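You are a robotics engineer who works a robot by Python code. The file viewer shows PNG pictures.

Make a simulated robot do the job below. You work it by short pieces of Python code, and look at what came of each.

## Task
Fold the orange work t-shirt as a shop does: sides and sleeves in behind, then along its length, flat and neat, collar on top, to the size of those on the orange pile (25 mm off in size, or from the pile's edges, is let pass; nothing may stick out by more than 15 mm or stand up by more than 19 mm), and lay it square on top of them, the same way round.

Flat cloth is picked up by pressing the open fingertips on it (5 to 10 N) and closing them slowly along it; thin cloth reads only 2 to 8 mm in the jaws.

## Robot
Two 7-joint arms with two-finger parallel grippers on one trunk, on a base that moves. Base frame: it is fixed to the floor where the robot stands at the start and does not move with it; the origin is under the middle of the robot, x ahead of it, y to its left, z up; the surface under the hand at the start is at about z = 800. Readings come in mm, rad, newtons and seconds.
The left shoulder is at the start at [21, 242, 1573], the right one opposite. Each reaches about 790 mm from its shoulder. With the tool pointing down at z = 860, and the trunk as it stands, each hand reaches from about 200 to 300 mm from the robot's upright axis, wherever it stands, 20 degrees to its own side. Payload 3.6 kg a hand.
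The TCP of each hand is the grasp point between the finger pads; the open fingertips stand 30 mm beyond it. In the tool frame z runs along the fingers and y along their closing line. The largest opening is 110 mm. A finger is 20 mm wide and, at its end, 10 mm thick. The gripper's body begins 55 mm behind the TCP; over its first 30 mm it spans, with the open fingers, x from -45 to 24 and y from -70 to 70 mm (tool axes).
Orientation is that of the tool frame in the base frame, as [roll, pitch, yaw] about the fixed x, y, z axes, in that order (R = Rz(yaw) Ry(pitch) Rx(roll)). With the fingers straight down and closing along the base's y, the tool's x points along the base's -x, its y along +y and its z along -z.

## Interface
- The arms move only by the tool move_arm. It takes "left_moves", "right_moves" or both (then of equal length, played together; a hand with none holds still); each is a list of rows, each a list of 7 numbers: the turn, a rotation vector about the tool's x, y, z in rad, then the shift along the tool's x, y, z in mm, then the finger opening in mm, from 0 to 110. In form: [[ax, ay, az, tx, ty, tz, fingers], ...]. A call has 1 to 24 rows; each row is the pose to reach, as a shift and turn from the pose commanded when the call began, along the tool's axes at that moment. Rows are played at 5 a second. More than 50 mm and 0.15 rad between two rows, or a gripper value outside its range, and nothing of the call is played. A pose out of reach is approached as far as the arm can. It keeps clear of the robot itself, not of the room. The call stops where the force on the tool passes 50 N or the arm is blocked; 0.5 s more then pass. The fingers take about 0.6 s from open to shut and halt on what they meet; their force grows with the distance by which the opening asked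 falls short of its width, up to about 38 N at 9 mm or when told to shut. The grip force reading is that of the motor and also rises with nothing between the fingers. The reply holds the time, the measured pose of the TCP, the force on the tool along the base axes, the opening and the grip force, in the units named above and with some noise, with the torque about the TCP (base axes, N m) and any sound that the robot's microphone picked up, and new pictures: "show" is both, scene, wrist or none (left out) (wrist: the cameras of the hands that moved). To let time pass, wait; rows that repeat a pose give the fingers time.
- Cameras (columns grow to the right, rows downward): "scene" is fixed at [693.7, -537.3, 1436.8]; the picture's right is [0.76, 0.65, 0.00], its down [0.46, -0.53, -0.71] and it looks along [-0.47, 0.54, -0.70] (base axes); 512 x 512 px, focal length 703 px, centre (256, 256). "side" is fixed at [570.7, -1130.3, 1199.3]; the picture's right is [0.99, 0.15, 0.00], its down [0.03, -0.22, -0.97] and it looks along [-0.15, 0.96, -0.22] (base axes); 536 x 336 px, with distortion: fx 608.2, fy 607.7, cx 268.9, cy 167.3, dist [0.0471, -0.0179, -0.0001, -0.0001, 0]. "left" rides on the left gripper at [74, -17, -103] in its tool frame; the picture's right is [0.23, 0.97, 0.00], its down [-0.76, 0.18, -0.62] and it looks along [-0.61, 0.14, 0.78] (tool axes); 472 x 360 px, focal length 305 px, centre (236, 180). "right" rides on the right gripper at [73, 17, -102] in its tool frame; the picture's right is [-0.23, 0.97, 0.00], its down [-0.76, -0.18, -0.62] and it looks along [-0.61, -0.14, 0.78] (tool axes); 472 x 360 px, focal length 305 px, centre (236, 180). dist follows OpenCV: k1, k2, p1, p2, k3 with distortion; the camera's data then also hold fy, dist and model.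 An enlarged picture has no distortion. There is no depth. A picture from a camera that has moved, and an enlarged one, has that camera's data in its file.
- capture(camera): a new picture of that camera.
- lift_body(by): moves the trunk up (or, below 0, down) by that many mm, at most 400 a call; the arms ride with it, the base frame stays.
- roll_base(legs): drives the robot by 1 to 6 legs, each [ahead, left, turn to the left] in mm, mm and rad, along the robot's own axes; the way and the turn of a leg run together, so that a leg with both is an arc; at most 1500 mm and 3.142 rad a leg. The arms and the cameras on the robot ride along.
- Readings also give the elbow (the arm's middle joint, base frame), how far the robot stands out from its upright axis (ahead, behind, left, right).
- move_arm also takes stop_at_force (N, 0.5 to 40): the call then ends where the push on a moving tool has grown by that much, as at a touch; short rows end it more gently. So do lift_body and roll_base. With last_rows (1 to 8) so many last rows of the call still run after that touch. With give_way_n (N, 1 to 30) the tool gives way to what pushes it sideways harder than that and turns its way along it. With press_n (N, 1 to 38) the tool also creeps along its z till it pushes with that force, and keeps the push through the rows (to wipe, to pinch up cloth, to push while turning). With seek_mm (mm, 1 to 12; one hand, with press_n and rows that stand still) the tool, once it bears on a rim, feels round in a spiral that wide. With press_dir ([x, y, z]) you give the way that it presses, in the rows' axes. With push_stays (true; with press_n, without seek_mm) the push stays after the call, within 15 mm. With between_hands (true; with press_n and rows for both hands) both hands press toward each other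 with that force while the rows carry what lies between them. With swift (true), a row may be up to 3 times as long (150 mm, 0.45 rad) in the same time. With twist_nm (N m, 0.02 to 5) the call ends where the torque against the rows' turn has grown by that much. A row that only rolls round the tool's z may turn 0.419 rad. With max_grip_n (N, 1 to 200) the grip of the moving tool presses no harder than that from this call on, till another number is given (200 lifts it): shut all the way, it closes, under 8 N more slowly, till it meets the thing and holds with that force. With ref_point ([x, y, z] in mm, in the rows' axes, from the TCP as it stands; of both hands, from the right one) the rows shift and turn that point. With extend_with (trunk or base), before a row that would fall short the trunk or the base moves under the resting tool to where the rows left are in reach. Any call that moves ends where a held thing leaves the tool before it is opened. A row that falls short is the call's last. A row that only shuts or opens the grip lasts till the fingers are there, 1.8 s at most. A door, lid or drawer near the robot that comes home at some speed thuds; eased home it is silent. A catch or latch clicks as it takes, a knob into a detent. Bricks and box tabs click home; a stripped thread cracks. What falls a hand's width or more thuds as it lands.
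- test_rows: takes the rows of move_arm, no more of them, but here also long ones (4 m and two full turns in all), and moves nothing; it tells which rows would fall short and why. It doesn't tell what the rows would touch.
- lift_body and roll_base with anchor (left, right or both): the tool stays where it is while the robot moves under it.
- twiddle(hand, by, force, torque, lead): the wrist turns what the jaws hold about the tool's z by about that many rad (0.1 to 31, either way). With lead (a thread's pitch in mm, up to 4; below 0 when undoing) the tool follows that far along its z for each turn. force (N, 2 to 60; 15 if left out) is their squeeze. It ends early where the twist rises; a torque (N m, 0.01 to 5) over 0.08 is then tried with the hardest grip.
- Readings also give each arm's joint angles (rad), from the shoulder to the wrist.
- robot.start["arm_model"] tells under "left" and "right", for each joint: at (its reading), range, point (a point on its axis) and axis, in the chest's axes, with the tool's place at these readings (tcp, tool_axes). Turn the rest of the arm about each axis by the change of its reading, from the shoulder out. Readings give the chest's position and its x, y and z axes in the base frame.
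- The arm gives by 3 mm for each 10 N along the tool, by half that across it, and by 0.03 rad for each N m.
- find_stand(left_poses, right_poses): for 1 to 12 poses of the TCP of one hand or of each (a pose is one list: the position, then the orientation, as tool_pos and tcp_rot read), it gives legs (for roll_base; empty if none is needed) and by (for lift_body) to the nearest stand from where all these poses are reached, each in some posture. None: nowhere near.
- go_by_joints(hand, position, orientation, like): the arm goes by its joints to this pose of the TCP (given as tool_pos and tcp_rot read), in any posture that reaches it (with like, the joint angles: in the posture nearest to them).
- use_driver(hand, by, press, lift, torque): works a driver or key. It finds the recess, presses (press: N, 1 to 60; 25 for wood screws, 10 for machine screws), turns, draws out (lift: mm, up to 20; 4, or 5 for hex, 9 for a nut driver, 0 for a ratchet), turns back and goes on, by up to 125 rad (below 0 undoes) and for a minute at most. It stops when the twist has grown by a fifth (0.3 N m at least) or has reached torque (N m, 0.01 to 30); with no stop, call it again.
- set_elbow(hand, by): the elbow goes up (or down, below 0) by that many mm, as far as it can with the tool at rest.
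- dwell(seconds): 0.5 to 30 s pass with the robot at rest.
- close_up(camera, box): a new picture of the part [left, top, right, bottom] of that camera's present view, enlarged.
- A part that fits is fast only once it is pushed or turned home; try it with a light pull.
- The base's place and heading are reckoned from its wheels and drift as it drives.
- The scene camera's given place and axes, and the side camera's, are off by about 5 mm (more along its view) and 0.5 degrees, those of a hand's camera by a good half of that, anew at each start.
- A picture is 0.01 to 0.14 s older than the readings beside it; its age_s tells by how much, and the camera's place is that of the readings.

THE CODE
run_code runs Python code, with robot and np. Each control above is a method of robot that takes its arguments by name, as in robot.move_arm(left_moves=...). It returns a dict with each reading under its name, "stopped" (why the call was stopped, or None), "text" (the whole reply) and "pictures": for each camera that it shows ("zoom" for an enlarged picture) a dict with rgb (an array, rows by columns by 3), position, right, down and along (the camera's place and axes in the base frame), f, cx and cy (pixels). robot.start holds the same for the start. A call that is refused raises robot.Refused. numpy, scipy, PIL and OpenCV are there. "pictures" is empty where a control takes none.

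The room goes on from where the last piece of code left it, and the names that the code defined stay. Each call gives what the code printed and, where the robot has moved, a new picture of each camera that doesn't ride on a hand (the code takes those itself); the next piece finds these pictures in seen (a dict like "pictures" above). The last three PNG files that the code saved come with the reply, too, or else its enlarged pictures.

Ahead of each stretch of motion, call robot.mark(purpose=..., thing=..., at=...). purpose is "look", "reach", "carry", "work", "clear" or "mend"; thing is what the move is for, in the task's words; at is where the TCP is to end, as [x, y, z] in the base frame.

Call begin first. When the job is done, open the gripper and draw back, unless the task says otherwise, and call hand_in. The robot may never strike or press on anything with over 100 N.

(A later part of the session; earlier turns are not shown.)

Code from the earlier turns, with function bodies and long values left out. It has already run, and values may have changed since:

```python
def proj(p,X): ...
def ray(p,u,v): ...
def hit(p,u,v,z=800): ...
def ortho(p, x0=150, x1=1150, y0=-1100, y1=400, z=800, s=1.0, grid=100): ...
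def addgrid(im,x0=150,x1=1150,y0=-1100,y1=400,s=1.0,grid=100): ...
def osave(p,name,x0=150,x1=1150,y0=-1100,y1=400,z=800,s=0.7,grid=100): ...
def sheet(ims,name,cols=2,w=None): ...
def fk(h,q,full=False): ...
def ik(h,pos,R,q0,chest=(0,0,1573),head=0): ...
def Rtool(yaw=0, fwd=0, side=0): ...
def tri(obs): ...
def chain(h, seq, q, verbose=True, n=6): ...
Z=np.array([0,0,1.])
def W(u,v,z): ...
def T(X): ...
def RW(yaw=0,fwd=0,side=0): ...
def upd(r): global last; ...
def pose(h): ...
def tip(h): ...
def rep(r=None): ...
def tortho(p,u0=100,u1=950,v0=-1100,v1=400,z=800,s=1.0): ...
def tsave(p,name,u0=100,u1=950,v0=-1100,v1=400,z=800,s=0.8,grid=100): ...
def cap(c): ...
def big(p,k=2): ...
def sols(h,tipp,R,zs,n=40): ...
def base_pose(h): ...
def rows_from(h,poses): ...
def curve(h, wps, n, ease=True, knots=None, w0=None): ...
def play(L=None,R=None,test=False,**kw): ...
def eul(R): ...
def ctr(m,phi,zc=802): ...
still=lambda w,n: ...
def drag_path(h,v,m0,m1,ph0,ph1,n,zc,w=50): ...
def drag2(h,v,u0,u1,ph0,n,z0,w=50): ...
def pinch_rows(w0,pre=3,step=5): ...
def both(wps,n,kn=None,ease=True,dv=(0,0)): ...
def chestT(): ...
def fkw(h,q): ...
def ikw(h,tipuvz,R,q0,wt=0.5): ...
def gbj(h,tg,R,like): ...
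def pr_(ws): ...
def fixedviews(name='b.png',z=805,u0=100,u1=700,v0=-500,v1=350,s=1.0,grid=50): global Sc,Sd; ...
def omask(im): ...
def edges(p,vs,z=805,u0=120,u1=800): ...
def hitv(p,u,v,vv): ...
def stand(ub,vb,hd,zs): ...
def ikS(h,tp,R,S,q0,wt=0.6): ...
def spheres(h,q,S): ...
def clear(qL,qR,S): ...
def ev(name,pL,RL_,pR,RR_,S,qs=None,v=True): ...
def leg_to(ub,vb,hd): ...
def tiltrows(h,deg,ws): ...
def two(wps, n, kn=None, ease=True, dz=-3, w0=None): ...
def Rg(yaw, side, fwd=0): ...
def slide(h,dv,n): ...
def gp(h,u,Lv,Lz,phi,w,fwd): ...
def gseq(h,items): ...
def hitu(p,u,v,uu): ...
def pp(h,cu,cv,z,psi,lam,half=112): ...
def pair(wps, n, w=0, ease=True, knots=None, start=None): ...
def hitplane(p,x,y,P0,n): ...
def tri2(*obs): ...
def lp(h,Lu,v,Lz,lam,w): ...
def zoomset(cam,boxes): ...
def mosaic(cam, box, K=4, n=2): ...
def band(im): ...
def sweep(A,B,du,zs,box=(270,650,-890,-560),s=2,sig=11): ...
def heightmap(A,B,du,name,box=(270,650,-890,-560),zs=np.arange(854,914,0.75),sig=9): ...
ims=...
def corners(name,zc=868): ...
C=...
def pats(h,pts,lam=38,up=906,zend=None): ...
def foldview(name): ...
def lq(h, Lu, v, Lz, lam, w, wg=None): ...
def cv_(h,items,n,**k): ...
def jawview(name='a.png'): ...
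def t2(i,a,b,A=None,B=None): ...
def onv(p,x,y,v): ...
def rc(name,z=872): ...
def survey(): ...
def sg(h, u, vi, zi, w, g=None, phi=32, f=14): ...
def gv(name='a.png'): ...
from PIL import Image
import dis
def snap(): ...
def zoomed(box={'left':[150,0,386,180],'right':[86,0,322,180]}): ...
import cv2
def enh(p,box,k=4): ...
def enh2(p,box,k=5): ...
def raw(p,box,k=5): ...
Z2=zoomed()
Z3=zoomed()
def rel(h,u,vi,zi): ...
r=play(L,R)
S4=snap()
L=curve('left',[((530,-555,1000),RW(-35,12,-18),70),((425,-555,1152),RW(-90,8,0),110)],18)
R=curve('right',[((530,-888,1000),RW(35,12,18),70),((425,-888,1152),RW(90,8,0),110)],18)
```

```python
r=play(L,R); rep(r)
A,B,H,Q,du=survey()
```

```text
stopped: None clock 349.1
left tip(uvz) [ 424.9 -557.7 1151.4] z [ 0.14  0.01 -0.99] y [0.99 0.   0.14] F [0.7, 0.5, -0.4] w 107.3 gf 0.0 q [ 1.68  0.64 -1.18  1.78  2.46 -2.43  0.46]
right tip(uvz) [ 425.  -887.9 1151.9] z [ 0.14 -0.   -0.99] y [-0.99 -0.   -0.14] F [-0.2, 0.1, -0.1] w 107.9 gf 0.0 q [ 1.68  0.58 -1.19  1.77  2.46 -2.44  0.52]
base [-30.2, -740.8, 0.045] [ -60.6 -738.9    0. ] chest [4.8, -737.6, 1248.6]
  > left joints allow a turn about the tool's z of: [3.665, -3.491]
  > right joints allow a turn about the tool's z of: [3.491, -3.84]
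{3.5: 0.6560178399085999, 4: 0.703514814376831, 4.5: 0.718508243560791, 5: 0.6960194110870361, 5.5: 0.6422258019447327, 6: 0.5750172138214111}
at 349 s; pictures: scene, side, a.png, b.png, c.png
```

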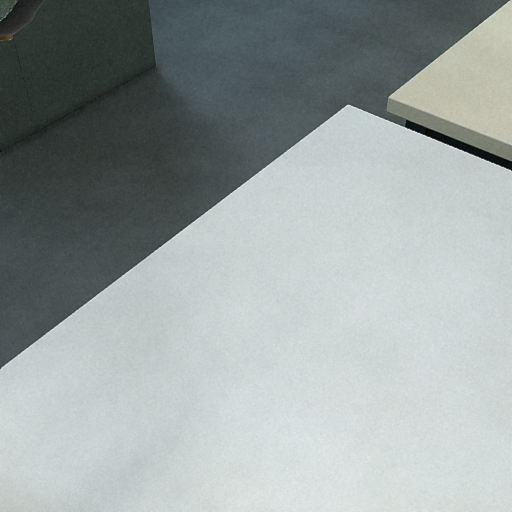

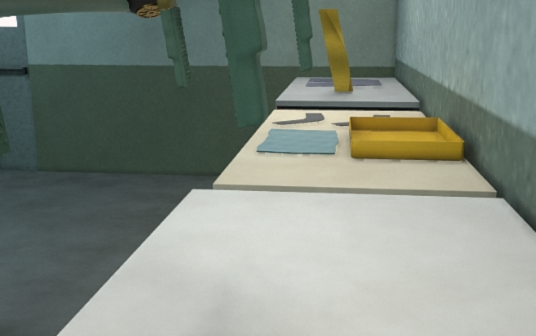

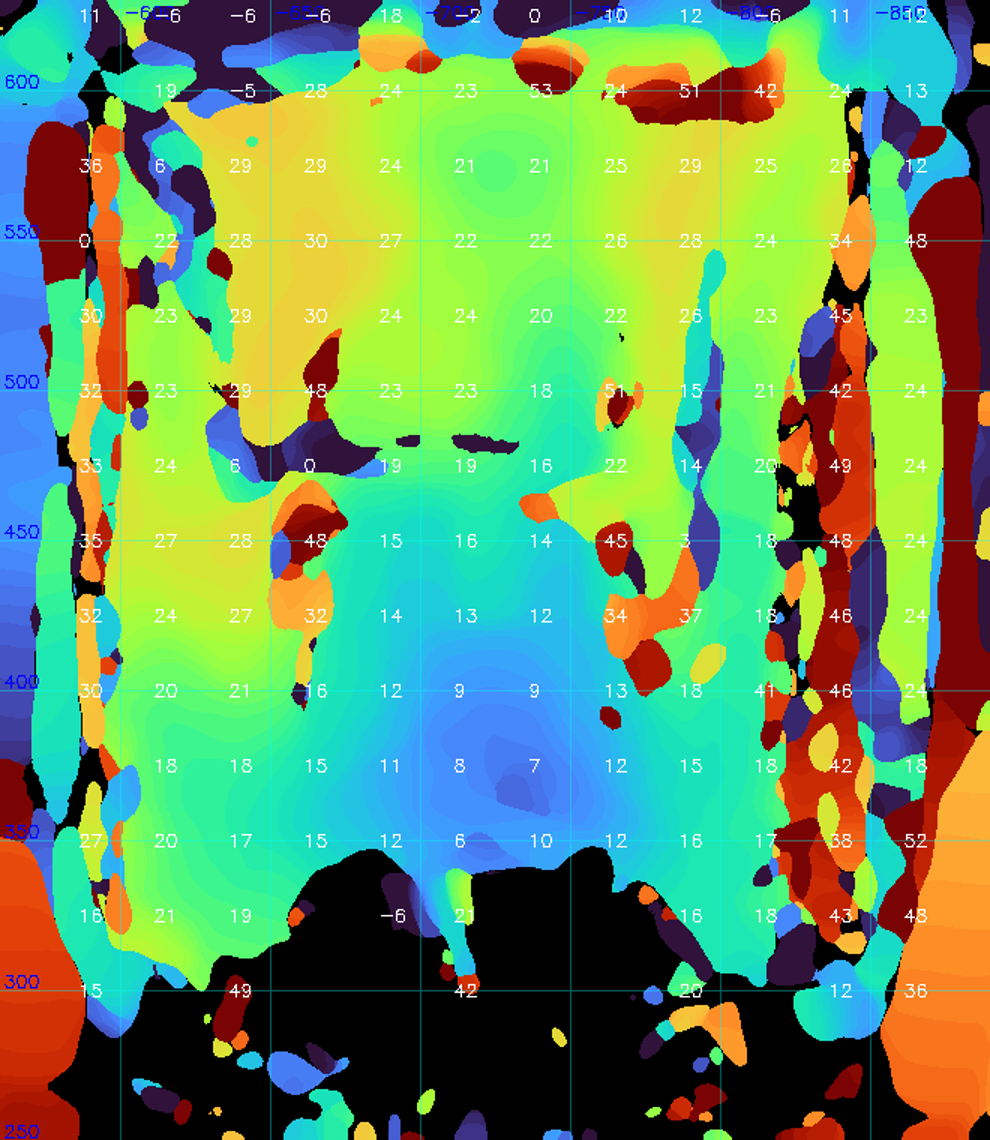

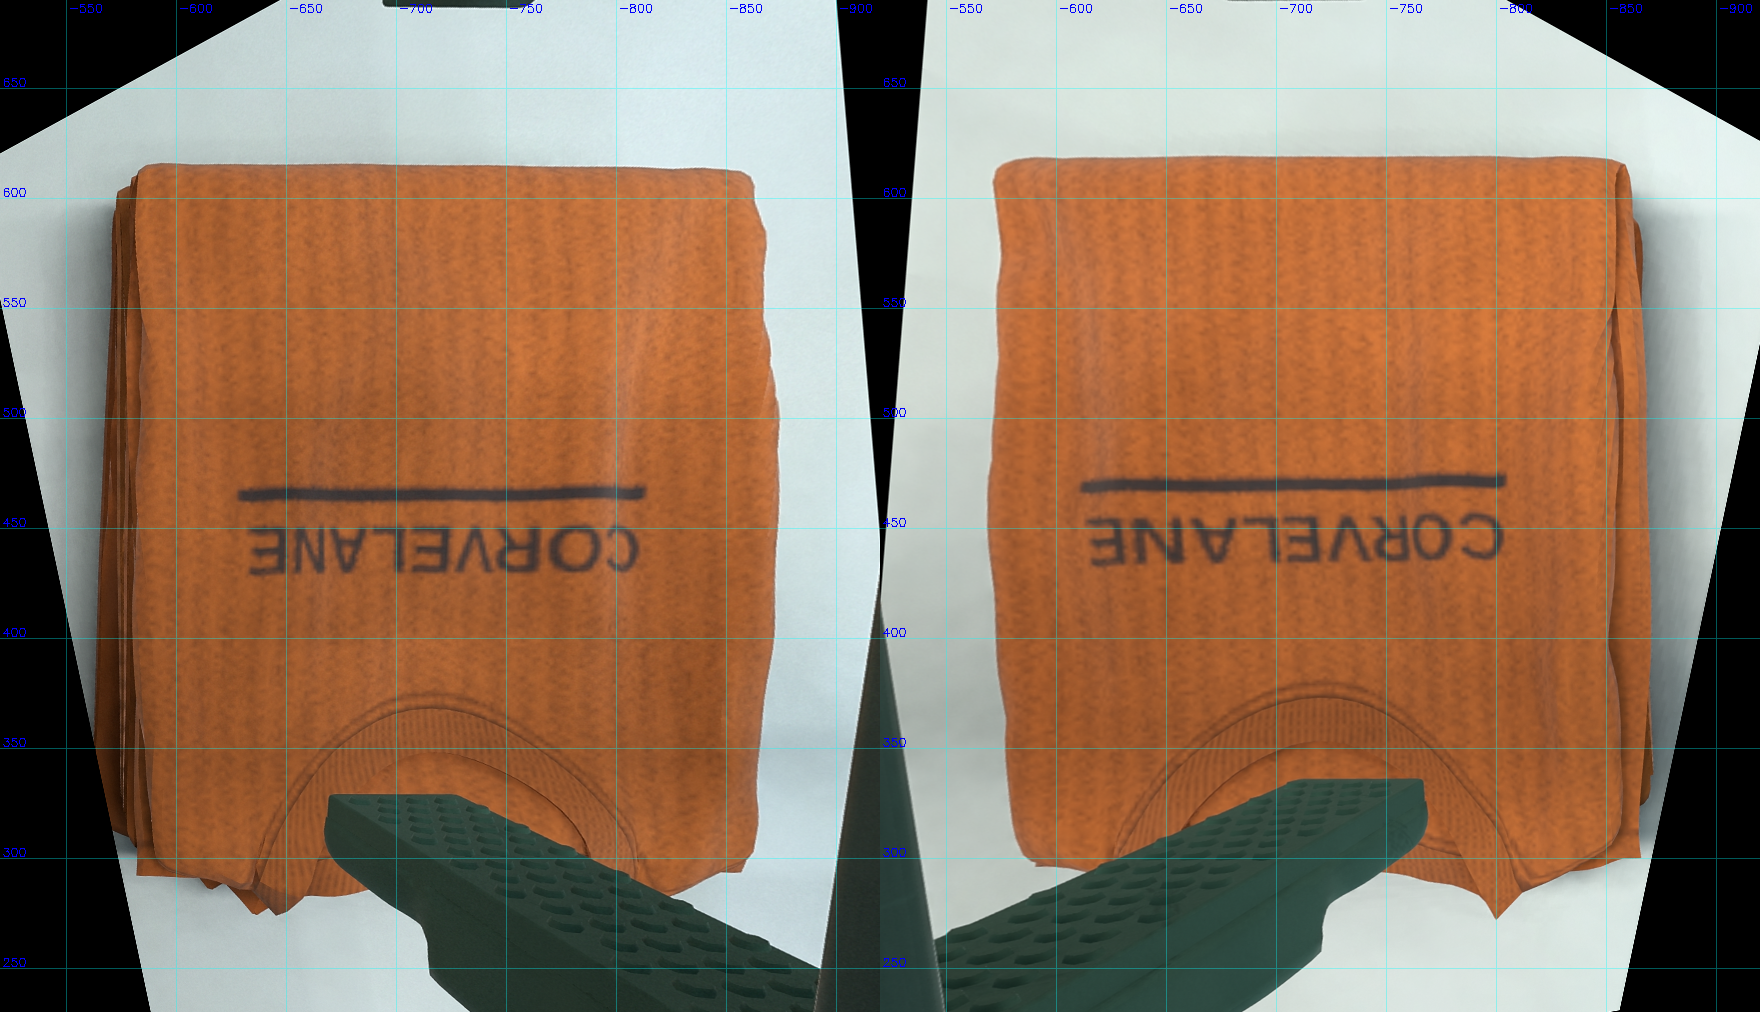

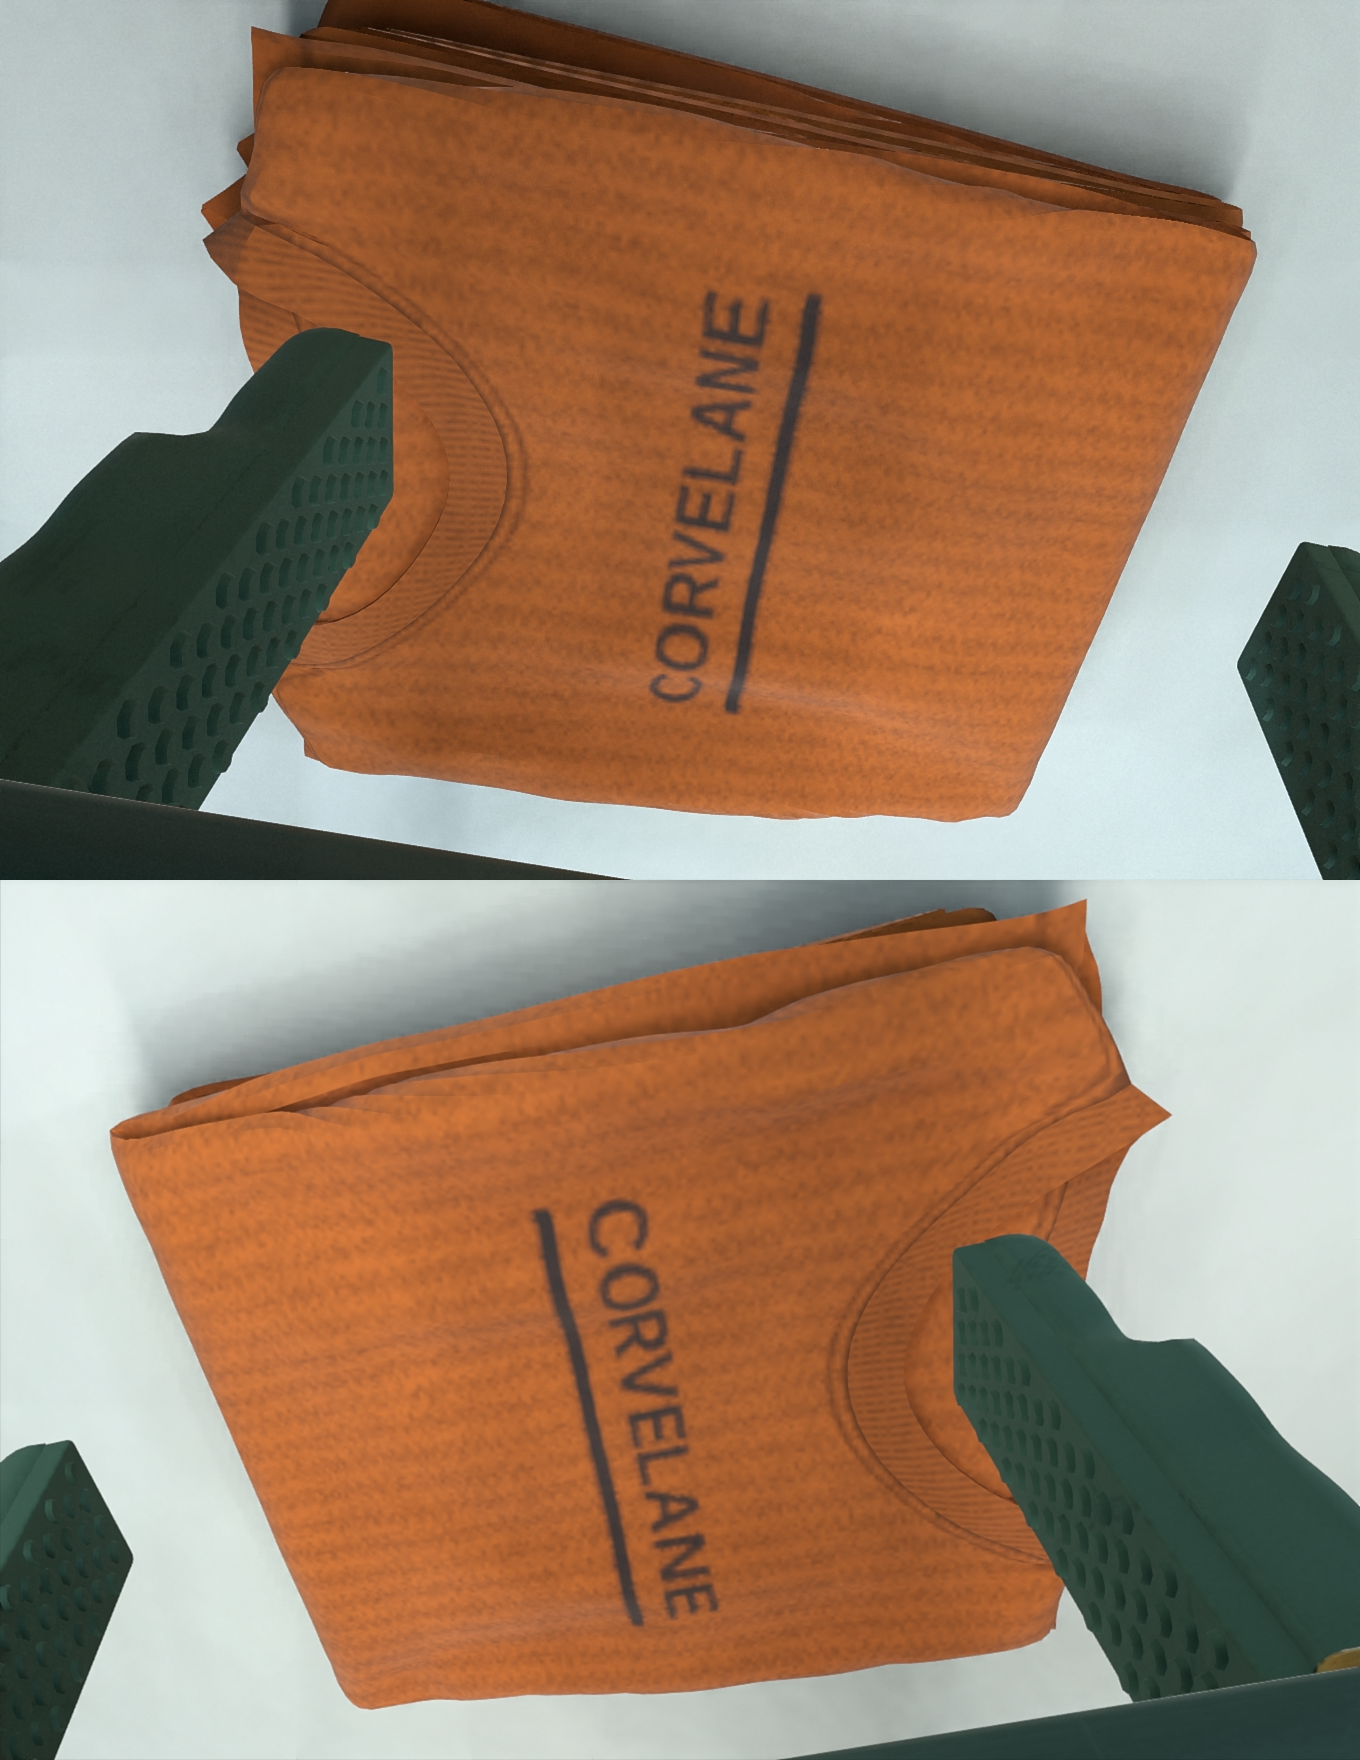

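```python
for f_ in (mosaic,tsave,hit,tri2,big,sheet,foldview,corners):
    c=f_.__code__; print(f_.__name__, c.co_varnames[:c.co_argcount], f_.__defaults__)
pr=robot.capture(camera='right')['pictures']['right']; pl=robot.capture(camera='left')['pictures']['left']
print(T(np.array(pr['position'])),T(np.array(pl['position'])))
def proj(p,X):
    d=np.array(X)-np.array(p['position']); z=d@np.array(p['along'])
    return np.array([p['cx']+p['f']*(d@np.array(p['right']))/z, p['cy']+p['f']*(d@np.array(p['down']))/z])
def zbox(cam,p,uvz,wpx=100):
    c=proj(p,W(*uvz)); hpx=wpx*360/472
    l=int(np.clip(c[0]-wpx/2,0,472-wpx)); t=int(np.clip(c[1]-hpx/2,0,360-hpx))
    return robot.close_up(camera=cam,box=[l,t,int(l+wpx),int(t+hpx)])['pictures']['zoom']
ZR=[zbox('right',pr,(u,-858,872),96) for u in (340,450,560)]
ZL=[zbox('left',pl,(u,-858,872),80) for u in (340,450,560)]
sheet([big(z,1.4) for z in ZR],'a.png'); sheet([big(z,1.4) for z in ZL],'b.png')
```

```text
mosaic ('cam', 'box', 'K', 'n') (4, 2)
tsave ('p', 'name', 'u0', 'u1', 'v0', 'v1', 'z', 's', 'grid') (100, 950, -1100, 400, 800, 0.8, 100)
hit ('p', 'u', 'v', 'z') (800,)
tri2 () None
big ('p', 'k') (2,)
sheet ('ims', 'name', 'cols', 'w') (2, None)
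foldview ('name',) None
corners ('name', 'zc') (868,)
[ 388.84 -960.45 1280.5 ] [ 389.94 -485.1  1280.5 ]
at 349 s; pictures: a.png, b.png
```

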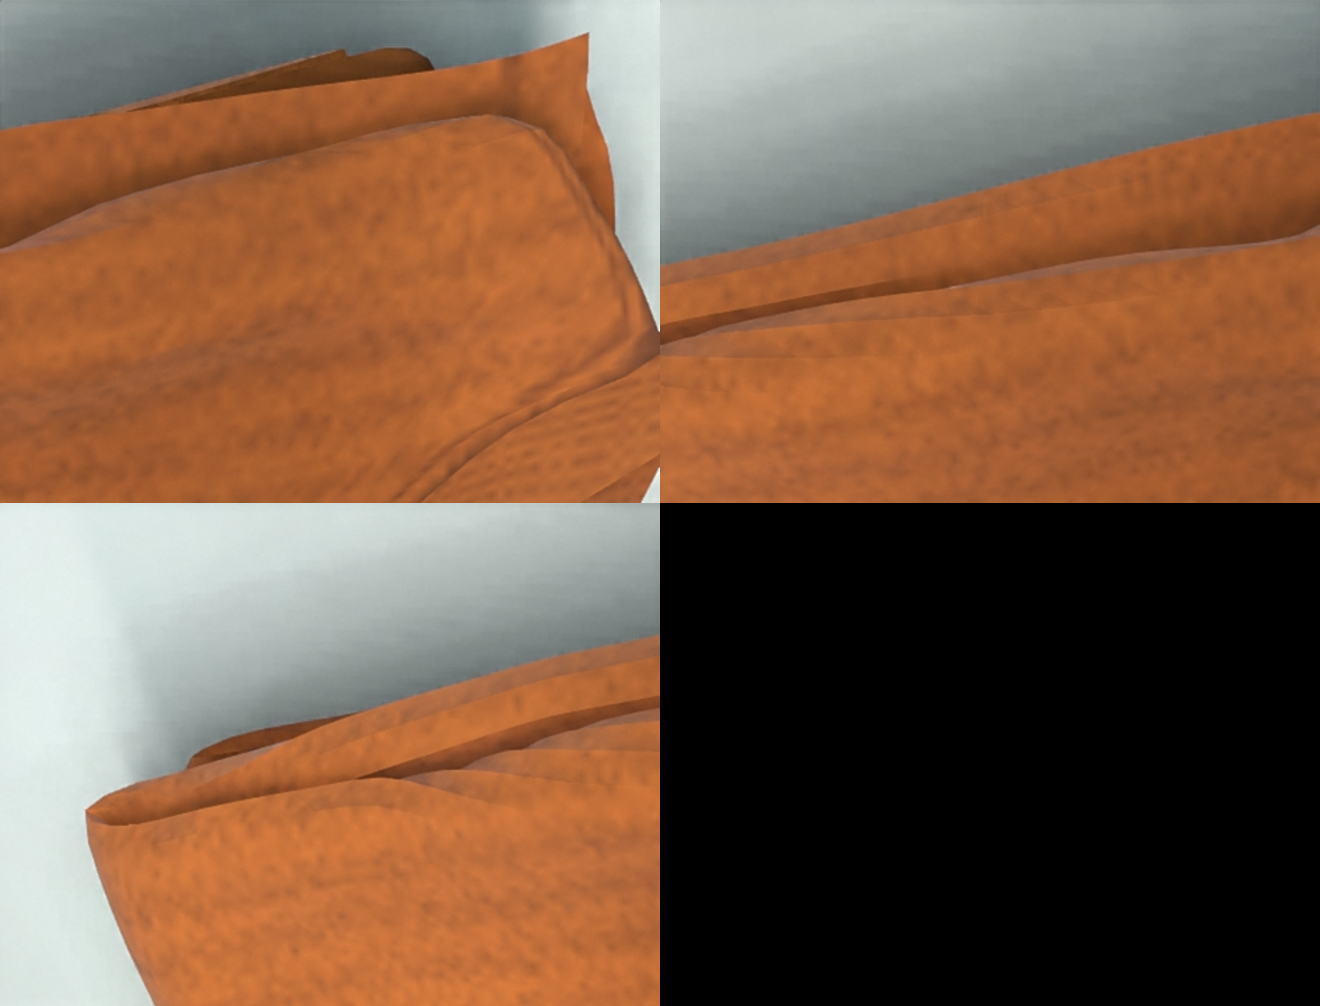

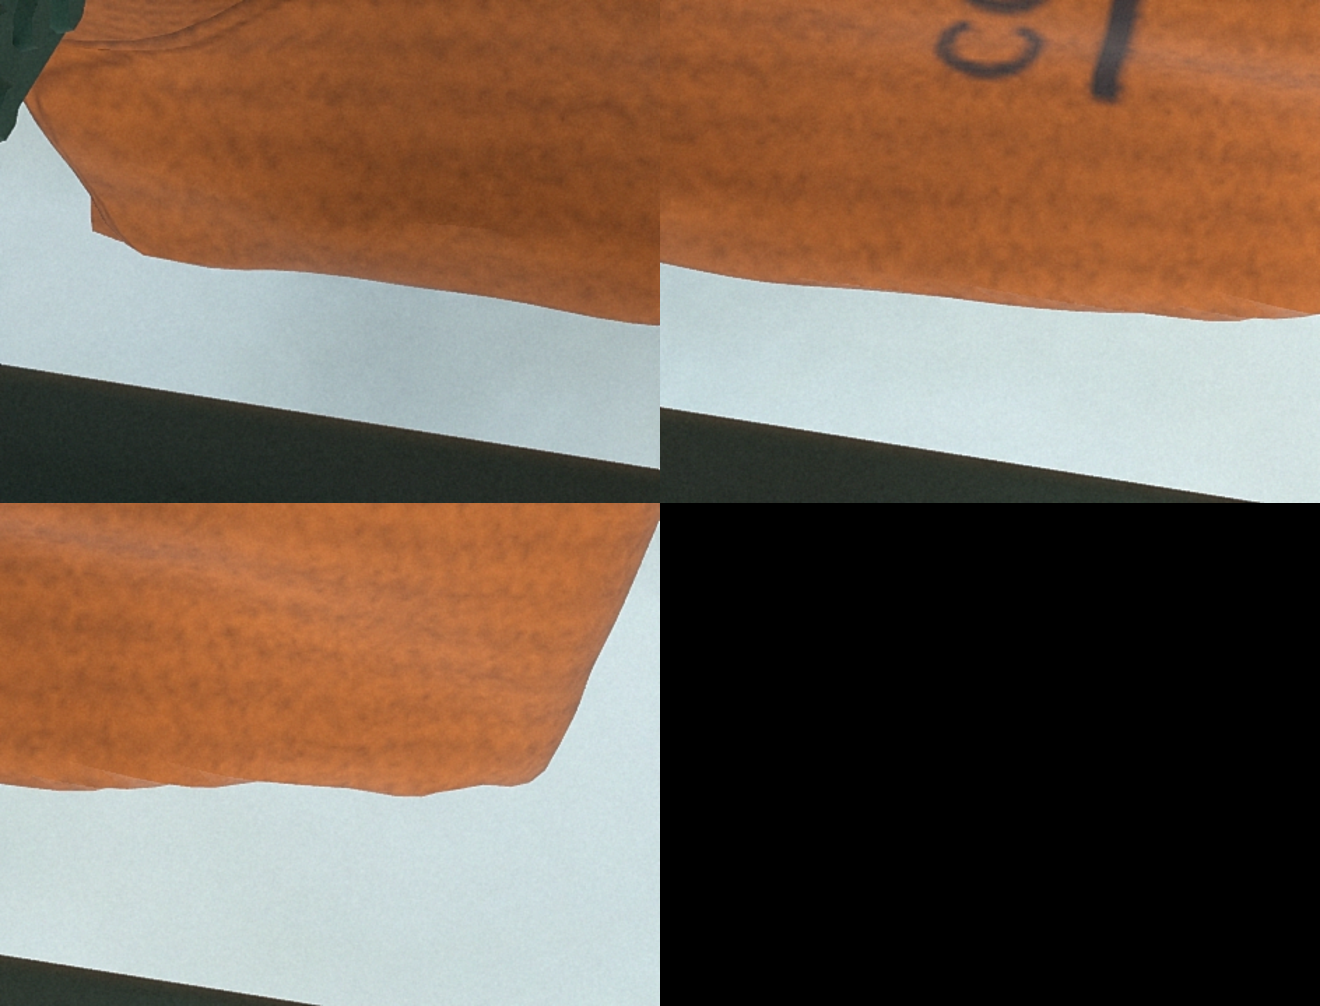

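```python
from scipy import ndimage as ndi
def sample(p,U,V,Z):
    X=np.stack([U,V,Z],-1).reshape(-1,3)
    o=np.array(W(0,0,0)); eu=np.array(W(1,0,0))-o; ev_=np.array(W(0,1,0))-o
    P=o+X[:,:1]*eu+X[:,1:2]*ev_+X[:,2:3]*np.array([0,0,1.])
    d=P-np.array(p['position']); z=d@np.array(p['along'])
    x=p['cx']+p['f']*(d@np.array(p['right']))/z; y=p['cy']+p['f']*(d@np.array(p['down']))/z
    g=p['rgb'][:,:,0].astype(np.float32)
    return cv2.remap(g,(x-0.5).reshape(U.shape).astype(np.float32),(y-0.5).reshape(U.shape).astype(np.float32),cv2.INTER_LINEAR)
print(A.keys() if isinstance(A,dict) else type(A), du)
us=np.arange(290,620,0.5); vs=np.arange(-890,-740,0.5)
U,V=np.meshgrid(us,vs,indexing='ij')
def hp(g):
    a=cv2.GaussianBlur(g,(0,0),1.6); m=cv2.GaussianBlur(g,(0,0),7); return np.clip((a/np.maximum(m,1)-1),-0.05,0.05)
zs=np.arange(862,912,1.0)
best=None
for d_ in (du,):
    C=[]
    for z in zs:
        a=hp(sample(A,U-d_/2,V,U*0+z)); b=hp(sample(B,U+d_/2,V,U*0+z))
        # window long in u, short in v
        f_=lambda x: ndi.gaussian_filter(x,(24,3))
        C.append(f_(a*b)/np.sqrt(f_(a*a)*f_(b*b)+1e-12))
    C=np.array(C)
ims=[]
for u in (330,370,410,450,490,530,570,595):
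    i=np.argmin(abs(us-u)); M=C[::-1,i,::-1]
    im=cv2.applyColorMap(np.clip(M*255,0,255).astype(np.uint8),cv2.COLORMAP_TURBO)[:,:,::-1]
    im=cv2.resize(im,(900,300),interpolation=cv2.INTER_NEAREST).copy()
    for v in range(-750,-890,-10):
        x=int((-740.5-v)*6); cv2.line(im,(x,290),(x,300),(255,255,255),1); cv2.putText(im,str(-v),(x-14,286),0,0.4,(255,255,255),1)
    for z in range(870,912,10):
        y=int((911-z+0.5)*6); cv2.line(im,(0,y),(900,y),(200,200,200),1); cv2.putText(im,str(z-860),(2,y-2),0,0.45,(255,255,255),1)
    cv2.putText(im,'u=%d'%u,(400,20),0,0.7,(255,255,255),2)
    ims.append(Image.fromarray(im))
sheet(ims,'a.png')
```

```text
dict_keys(['position', 'right', 'down', 'along', 'f', 'cx', 'cy', 'age_s', 'rgb']) 4.5
Traceback (most recent call last):
  File "code149", line 20, in <module>
    a=hp(sample(A,U-d_/2,V,U*0+z)); b=hp(sample(B,U+d_/2,V,U*0+z))
         ~~~~~~^^^^^^^^^^^^^^^^^^
  File "code149", line 4, in sample
    o=np.array(W(0,0,0)); eu=np.array(W(1,0,0))-o; ev_=np.array(W(0,1,0))-o
               ~^^^^^^^
  File "code7", line 5, in W
    def W(u,v,z): return u*U+v*V+z*Z
                         ~~~~~~~^~~~
ValueError: operands could not be broadcast together with shapes (660,300) (3,)
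at 349 s; pictures: none, as the robot has not moved
```

```python
th_=np.angle((590.21-578.29j)/(566-602j)); print(np.degrees(th_))
th_=np.radians(round(np.degrees(th_),2))
U=np.array([np.cos(th_),np.sin(th_),0]); V=np.array([-np.sin(th_),np.cos(th_),0])
print(Z, W(566,-602,876.5), T(tip('left')))
import types
def names(c):
    s=set(c.co_names)
    for k in c.co_consts:
        if isinstance(k,types.CodeType): s|=names(k)
    return s
G=globals()
for n,f_ in list(G.items()):
    if isinstance(f_,types.FunctionType) and f_.__code__.co_filename.startswith('code'):
        hit_=names(f_.__code__)&{'proj','hp','sample','us','vs','zs','raw','snap','rel','box','S','C','A','B','enh','pr','pl'}
        if hit_: print(n,f_.__code__.co_filename,hit_)
```

```text
2.349867330248748
[0. 0. 1.] [ 590.21 -578.29  876.5 ] [ 424.86 -557.67 1151.39]
ortho code2 {'proj'}
tri code5 {'proj'}
tortho code7 {'proj'}
mosaic code93 {'proj'}
zbox code148 {'proj'}
at 349 s; pictures: none, as the robot has not moved
```

```python
for f_ in (tortho,mosaic):
    ins=list(dis.get_instructions(f_))
    for i,x in enumerate(ins):
        if x.argval=='proj':
            print(f_.__name__,[ (y.opname,y.argval) for y in ins[i:i+34]])
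```

```text
tortho [('LOAD_GLOBAL', 'proj'), ('LOAD_FAST_LOAD_FAST', ('p', 'X')), ('CALL', 2), ('LOAD_ATTR', 'astype'), ('LOAD_GLOBAL', 'np'), ('LOAD_ATTR', 'float32'), ('CALL', 1), ('STORE_FAST', 'uv'), ('LOAD_GLOBAL', 'cv2'), ('LOAD_ATTR', 'remap'), ('LOAD_GLOBAL', 'np'), ('LOAD_ATTR', 'ascontiguousarray'), ('LOAD_FAST', 'p'), ('LOAD_CONST', 'rgb'), ('BINARY_SUBSCR', None), ('CALL', 1), ('LOAD_FAST', 'uv'), ('LOAD_CONST', (Ellipsis, 0)), ('BINARY_SUBSCR', None), ('LOAD_CONST', 0.5), ('BINARY_OP', 10), ('LOAD_FAST', 'uv'), ('LOAD_CONST', (Ellipsis, 1)), ('BINARY_SUBSCR', None), ('LOAD_CONST', 0.5), ('BINARY_OP', 10), ('LOAD_GLOBAL', 'cv2'), ('LOAD_ATTR', 'INTER_CUBIC'), ('CALL', 4), ('RETURN_VALUE', None)]
mosaic [('LOAD_GLOBAL', 'proj'), ('LOAD_FAST', 'z'), ('LOAD_FAST', 'X'), ('CALL', 2), ('LOAD_ATTR', 'astype'), ('LOAD_GLOBAL', 'np'), ('LOAD_ATTR', 'float32'), ('CALL', 1), ('STORE_FAST', 'uv'), ('LOAD_FAST', 'z'), ('LOAD_CONST', 'rgb'), ('BINARY_SUBSCR', None), ('LOAD_ATTR', 'shape'), ('LOAD_CONST', None), ('LOAD_CONST', 2), ('BINARY_SLICE', None), ('UNPACK_SEQUENCE', 2), ('STORE_FAST', 'H_'), ('STORE_FAST', 'W_'), ('LOAD_GLOBAL', 'np'), ('LOAD_ATTR', 'clip'), ('LOAD_GLOBAL', 'np'), ('LOAD_ATTR', 'minimum'), ('LOAD_GLOBAL', 'np'), ('LOAD_ATTR', 'minimum'), ('LOAD_FAST', 'uv'), ('LOAD_CONST', (Ellipsis, 0)), ('BINARY_SUBSCR', None), ('LOAD_FAST', 'W_'), ('LOAD_FAST', 'uv'), ('LOAD_CONST', (Ellipsis, 0)), ('BINARY_SUBSCR', None), ('BINARY_OP', 10), ('CALL', 2)]
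at 349 s; pictures: none, as the robot has not moved
```

```python
def proj(p,X):
    d=np.asarray(X,float)-np.array(p['position']); z=d@np.array(p['along'])
    return np.stack([p['cx']+p['f']*(d@np.array(p['right']))/z, p['cy']+p['f']*(d@np.array(p['down']))/z],-1)
def samp(p,UU,VV,ZZ):
    P=UU[...,None]*U+VV[...,None]*V+ZZ[...,None]*Z
    uv=proj(p,P).astype(np.float32)
    return cv2.remap(p['rgb'][:,:,0].astype(np.float32),uv[...,0]-0.5,uv[...,1]-0.5,cv2.INTER_LINEAR)
def hp(g):
    a=cv2.GaussianBlur(g,(0,0),1.6); m=cv2.GaussianBlur(g,(0,0),7); return np.clip((a/np.maximum(m,1)-1),-0.05,0.05)
def xsec(A,B,du,v0,v1,ulist,name):
    us=np.arange(290,620,0.5); vs=np.arange(v0,v1,0.5)
    UU,VV=np.meshgrid(us,vs,indexing='ij'); zs=np.arange(862,912,1.0)
    out={}
    for sg_ in (1,-1):
        C=[]
        for z in zs:
            a=hp(samp(A,UU-sg_*du/2,VV,UU*0+z)); b=hp(samp(B,UU+sg_*du/2,VV,UU*0+z))
            f_=lambda x: ndi.gaussian_filter(x,(24,3))
            C.append(f_(a*b)/np.sqrt(f_(a*a)*f_(b*b)+1e-12))
        out[sg_]=np.array(C)
    sg_=max(out,key=lambda k:out[k].max(0).mean()); C=out[sg_]; print(sg_,{k:out[k].max(0).mean() for k in out})
    ims=[]
    for u in ulist:
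        i=np.argmin(abs(us-u)); M=C[::-1,i,::-1]
        im=cv2.applyColorMap(np.clip(M*255,0,255).astype(np.uint8),cv2.COLORMAP_TURBO)[:,:,::-1]
        im=cv2.resize(im,(len(vs)*3,300),interpolation=cv2.INTER_NEAREST).copy()
        for v in range(int(v1)-10,int(v0),-10):
            x=int((v1-0.5-v)*6); cv2.line(im,(x,290),(x,300),(255,255,255),1); cv2.putText(im,str(-v),(x-14,286),0,0.4,(255,255,255),1)
        for z in range(870,912,10):
            y=int((911-z+0.5)*6); cv2.line(im,(0,y),(im.shape[1],y),(200,200,200),1); cv2.putText(im,str(z-860),(2,y-2),0,0.45,(255,255,255),1)
        cv2.putText(im,'u=%d'%u,(400,20),0,0.7,(255,255,255),2)
        ims.append(Image.fromarray(im))
    sheet(ims,name)
xsec(A,B,du,-890,-740,(330,370,410,450,490,530,570,595),'a.png')
xsec(A,B,du,-710,-560,(330,370,410,450,490,530,570,595),'b.png')
```

```text
1 {1: np.float32(0.7025861), -1: np.float32(0.5272621)}
1 {1: np.float32(0.6863758), -1: np.float32(0.48870304)}
at 349 s; pictures: a.png, b.png
```

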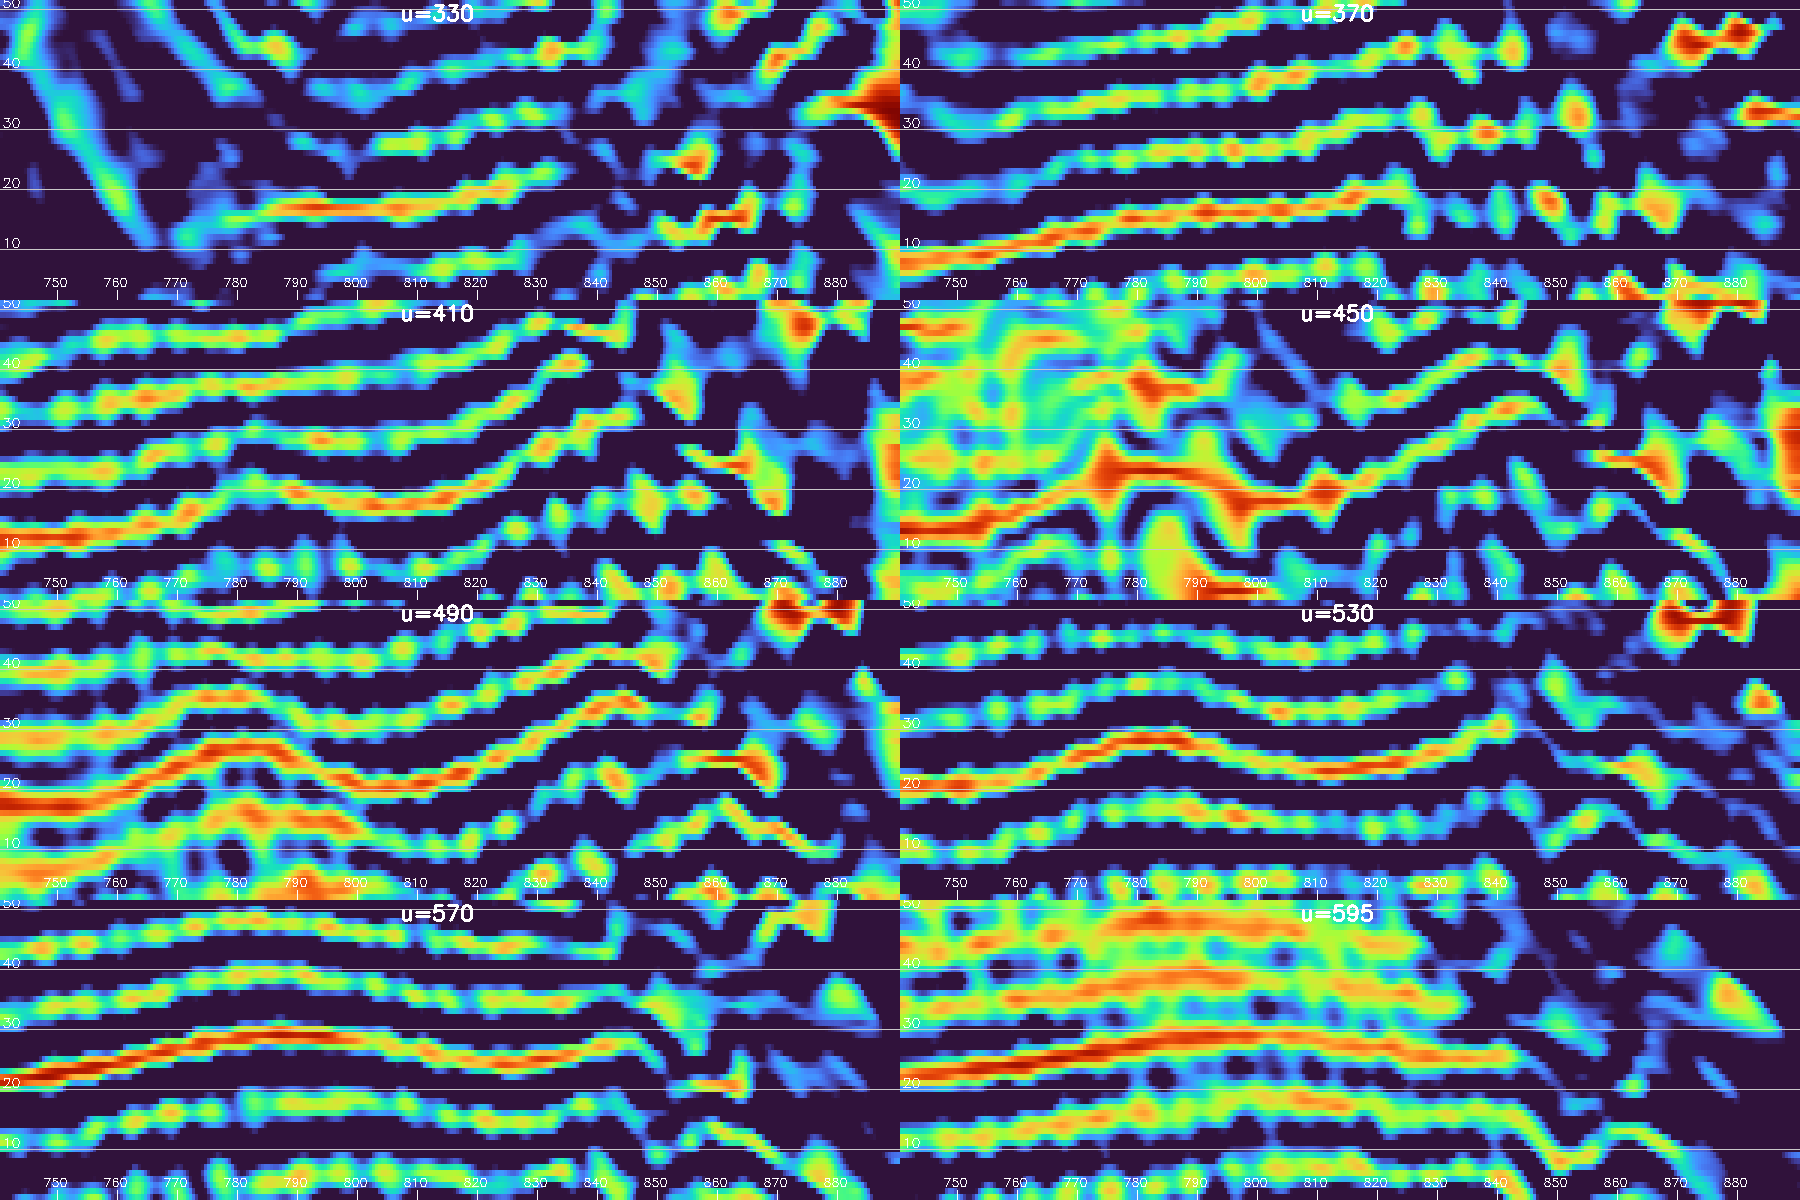

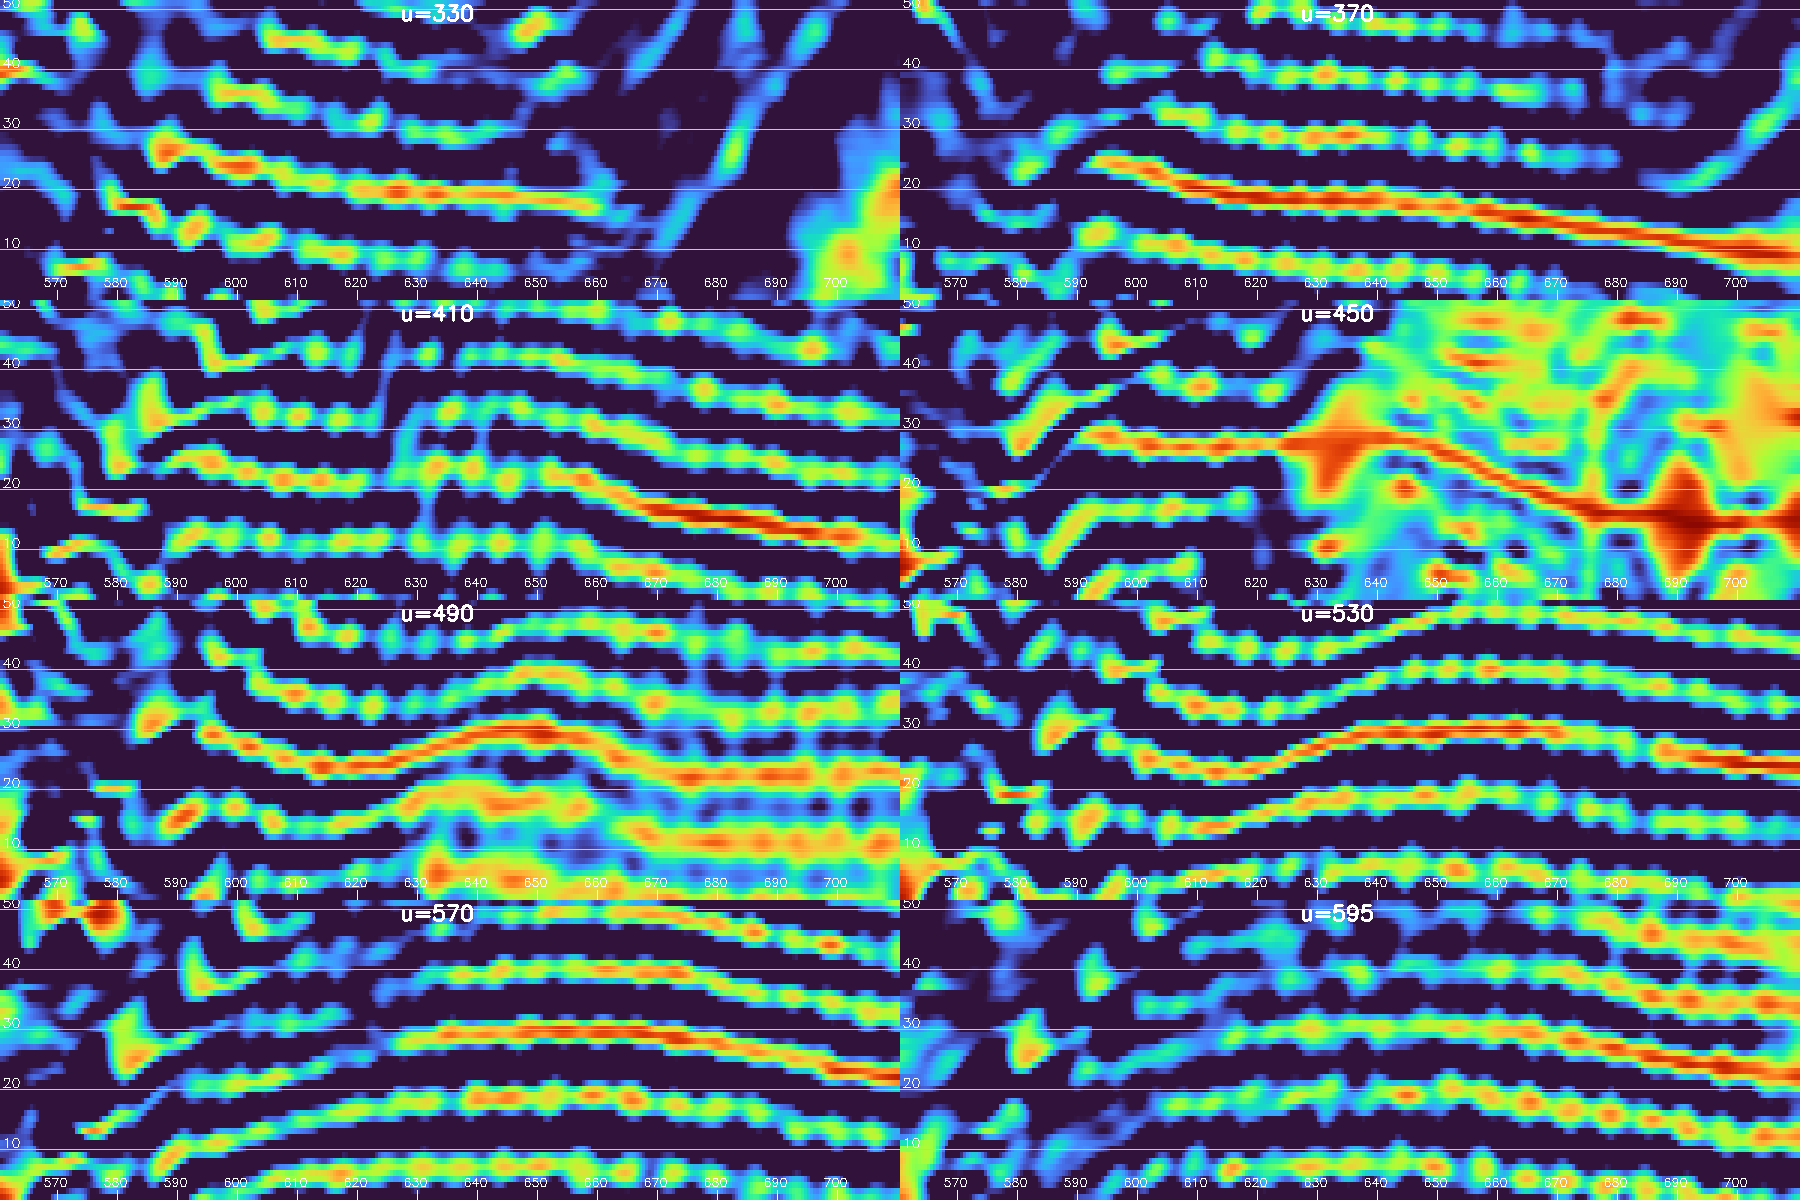

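```python
def patrows(h,pts,up=903,w=30,side=0,fwd=0):
    s=1 if h=='left' else -1
    Rm=RW(-90*s,fwd,side)
    P=[]
    for i,(u,v,z,dv) in enumerate(pts):
        P+= [(W(u,v,up-6),Rm,w),(W(u,v+dv*0.5,z+7),Rm,w),(W(u,v+dv,z),Rm,w),(W(u,v+dv,z),Rm,w),(W(u,v+dv,up-8),Rm,w)]
        if i+1<len(pts):
            n=pts[i+1]; P.append((W((u+n[0])/2,(v+n[1])/2,up+2),Rm,w))
        else: P.append((W(u,v+dv,up+8),Rm,w))
    return P
for u in (410,450,490,530,570):
    for h,v in (('left',-594),('right',-845)):
        s=1 if h=='left' else -1
        Lx=curve(h,[((u,v,873),RW(-90*s,0,0),30)],12)
        print(u,h,end=' ')
        play(Lx if h=='left' else None,Lx if h=='right' else None,test=True)
```

```text
410 left every row is in reach
410 right every row is in reach
450 left every row is in reach
450 right every row is in reach
490 left every row is in reach
490 right every row is in reach
530 left every row is in reach
530 right every row is in reach
570 left every row is in reach
570 right right hand would fall short: row 12 (row 12: the arm is stretched; short by 8.0 mm and 0.0 rad; the last pose is in reach with the trunk moved by -150.0 mm; with extend_with the robot looks for a place from which the rows are in reach)
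at 349 s; pictures: scene, side
```

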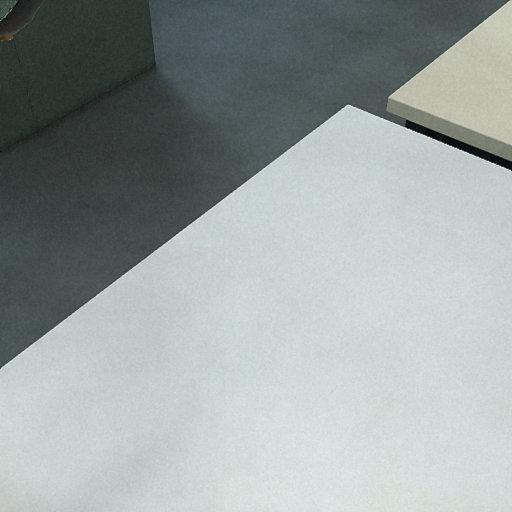

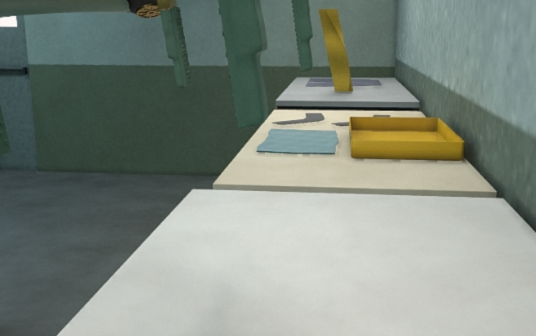

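```python
robot.mark(purpose="work",thing="folded orange t-shirt: pat its side edges flat",at=list(map(float,W(470,-594,905))))
RL,RR=RW(-90,0,0),RW(90,0,0)
L=curve('left',[((470,-594,950),RL,40),((470,-594,902),RL,30)],11)+[(W(470,-594,z),RL,30) for z in (892,884,878,875.5,875.5)]
R=curve('right',[((470,-844,950),RR,40),((470,-844,902),RR,30)],11)+[(W(470,v,z),RR,30) for v,z in ((-844,892),(-845.5,884),(-847,878),(-847.5,875.5),(-847.5,875.5))]
r=play(L,R); rep(r)
S5=snap()
sheet([big(S5['left'],2),big(S5['right'],2)],'a.png')
```

```text
stopped: None clock 352.7
left tip(uvz) [ 469.7 -592.9  875.3] z [ 0. -0. -1.] y [1. 0. 0.] F [0.8, 0.0, 0.3] w 30.4 gf 0.0 q [ 1.05  0.36 -1.04  1.32  1.63 -2.05 -0.11]
right tip(uvz) [ 470.3 -847.3  876. ] z [-0.  0. -1.] y [-1.  0.  0.] F [-0.4, 0.5, 1.1] w 29.8 gf 0.0 q [ 1.04  0.28 -1.02  1.29  1.61 -2.08 -0.06]
base [-30.2, -740.8, 0.045] [ -60.6 -738.9    0. ] chest [4.8, -737.5, 1248.6]
  > left joints allow a turn about the tool's z of: [2.793, -3.142]
  > right joints allow a turn about the tool's z of: [2.967, -2.793]
at 353 s; pictures: scene, side, a.png
```

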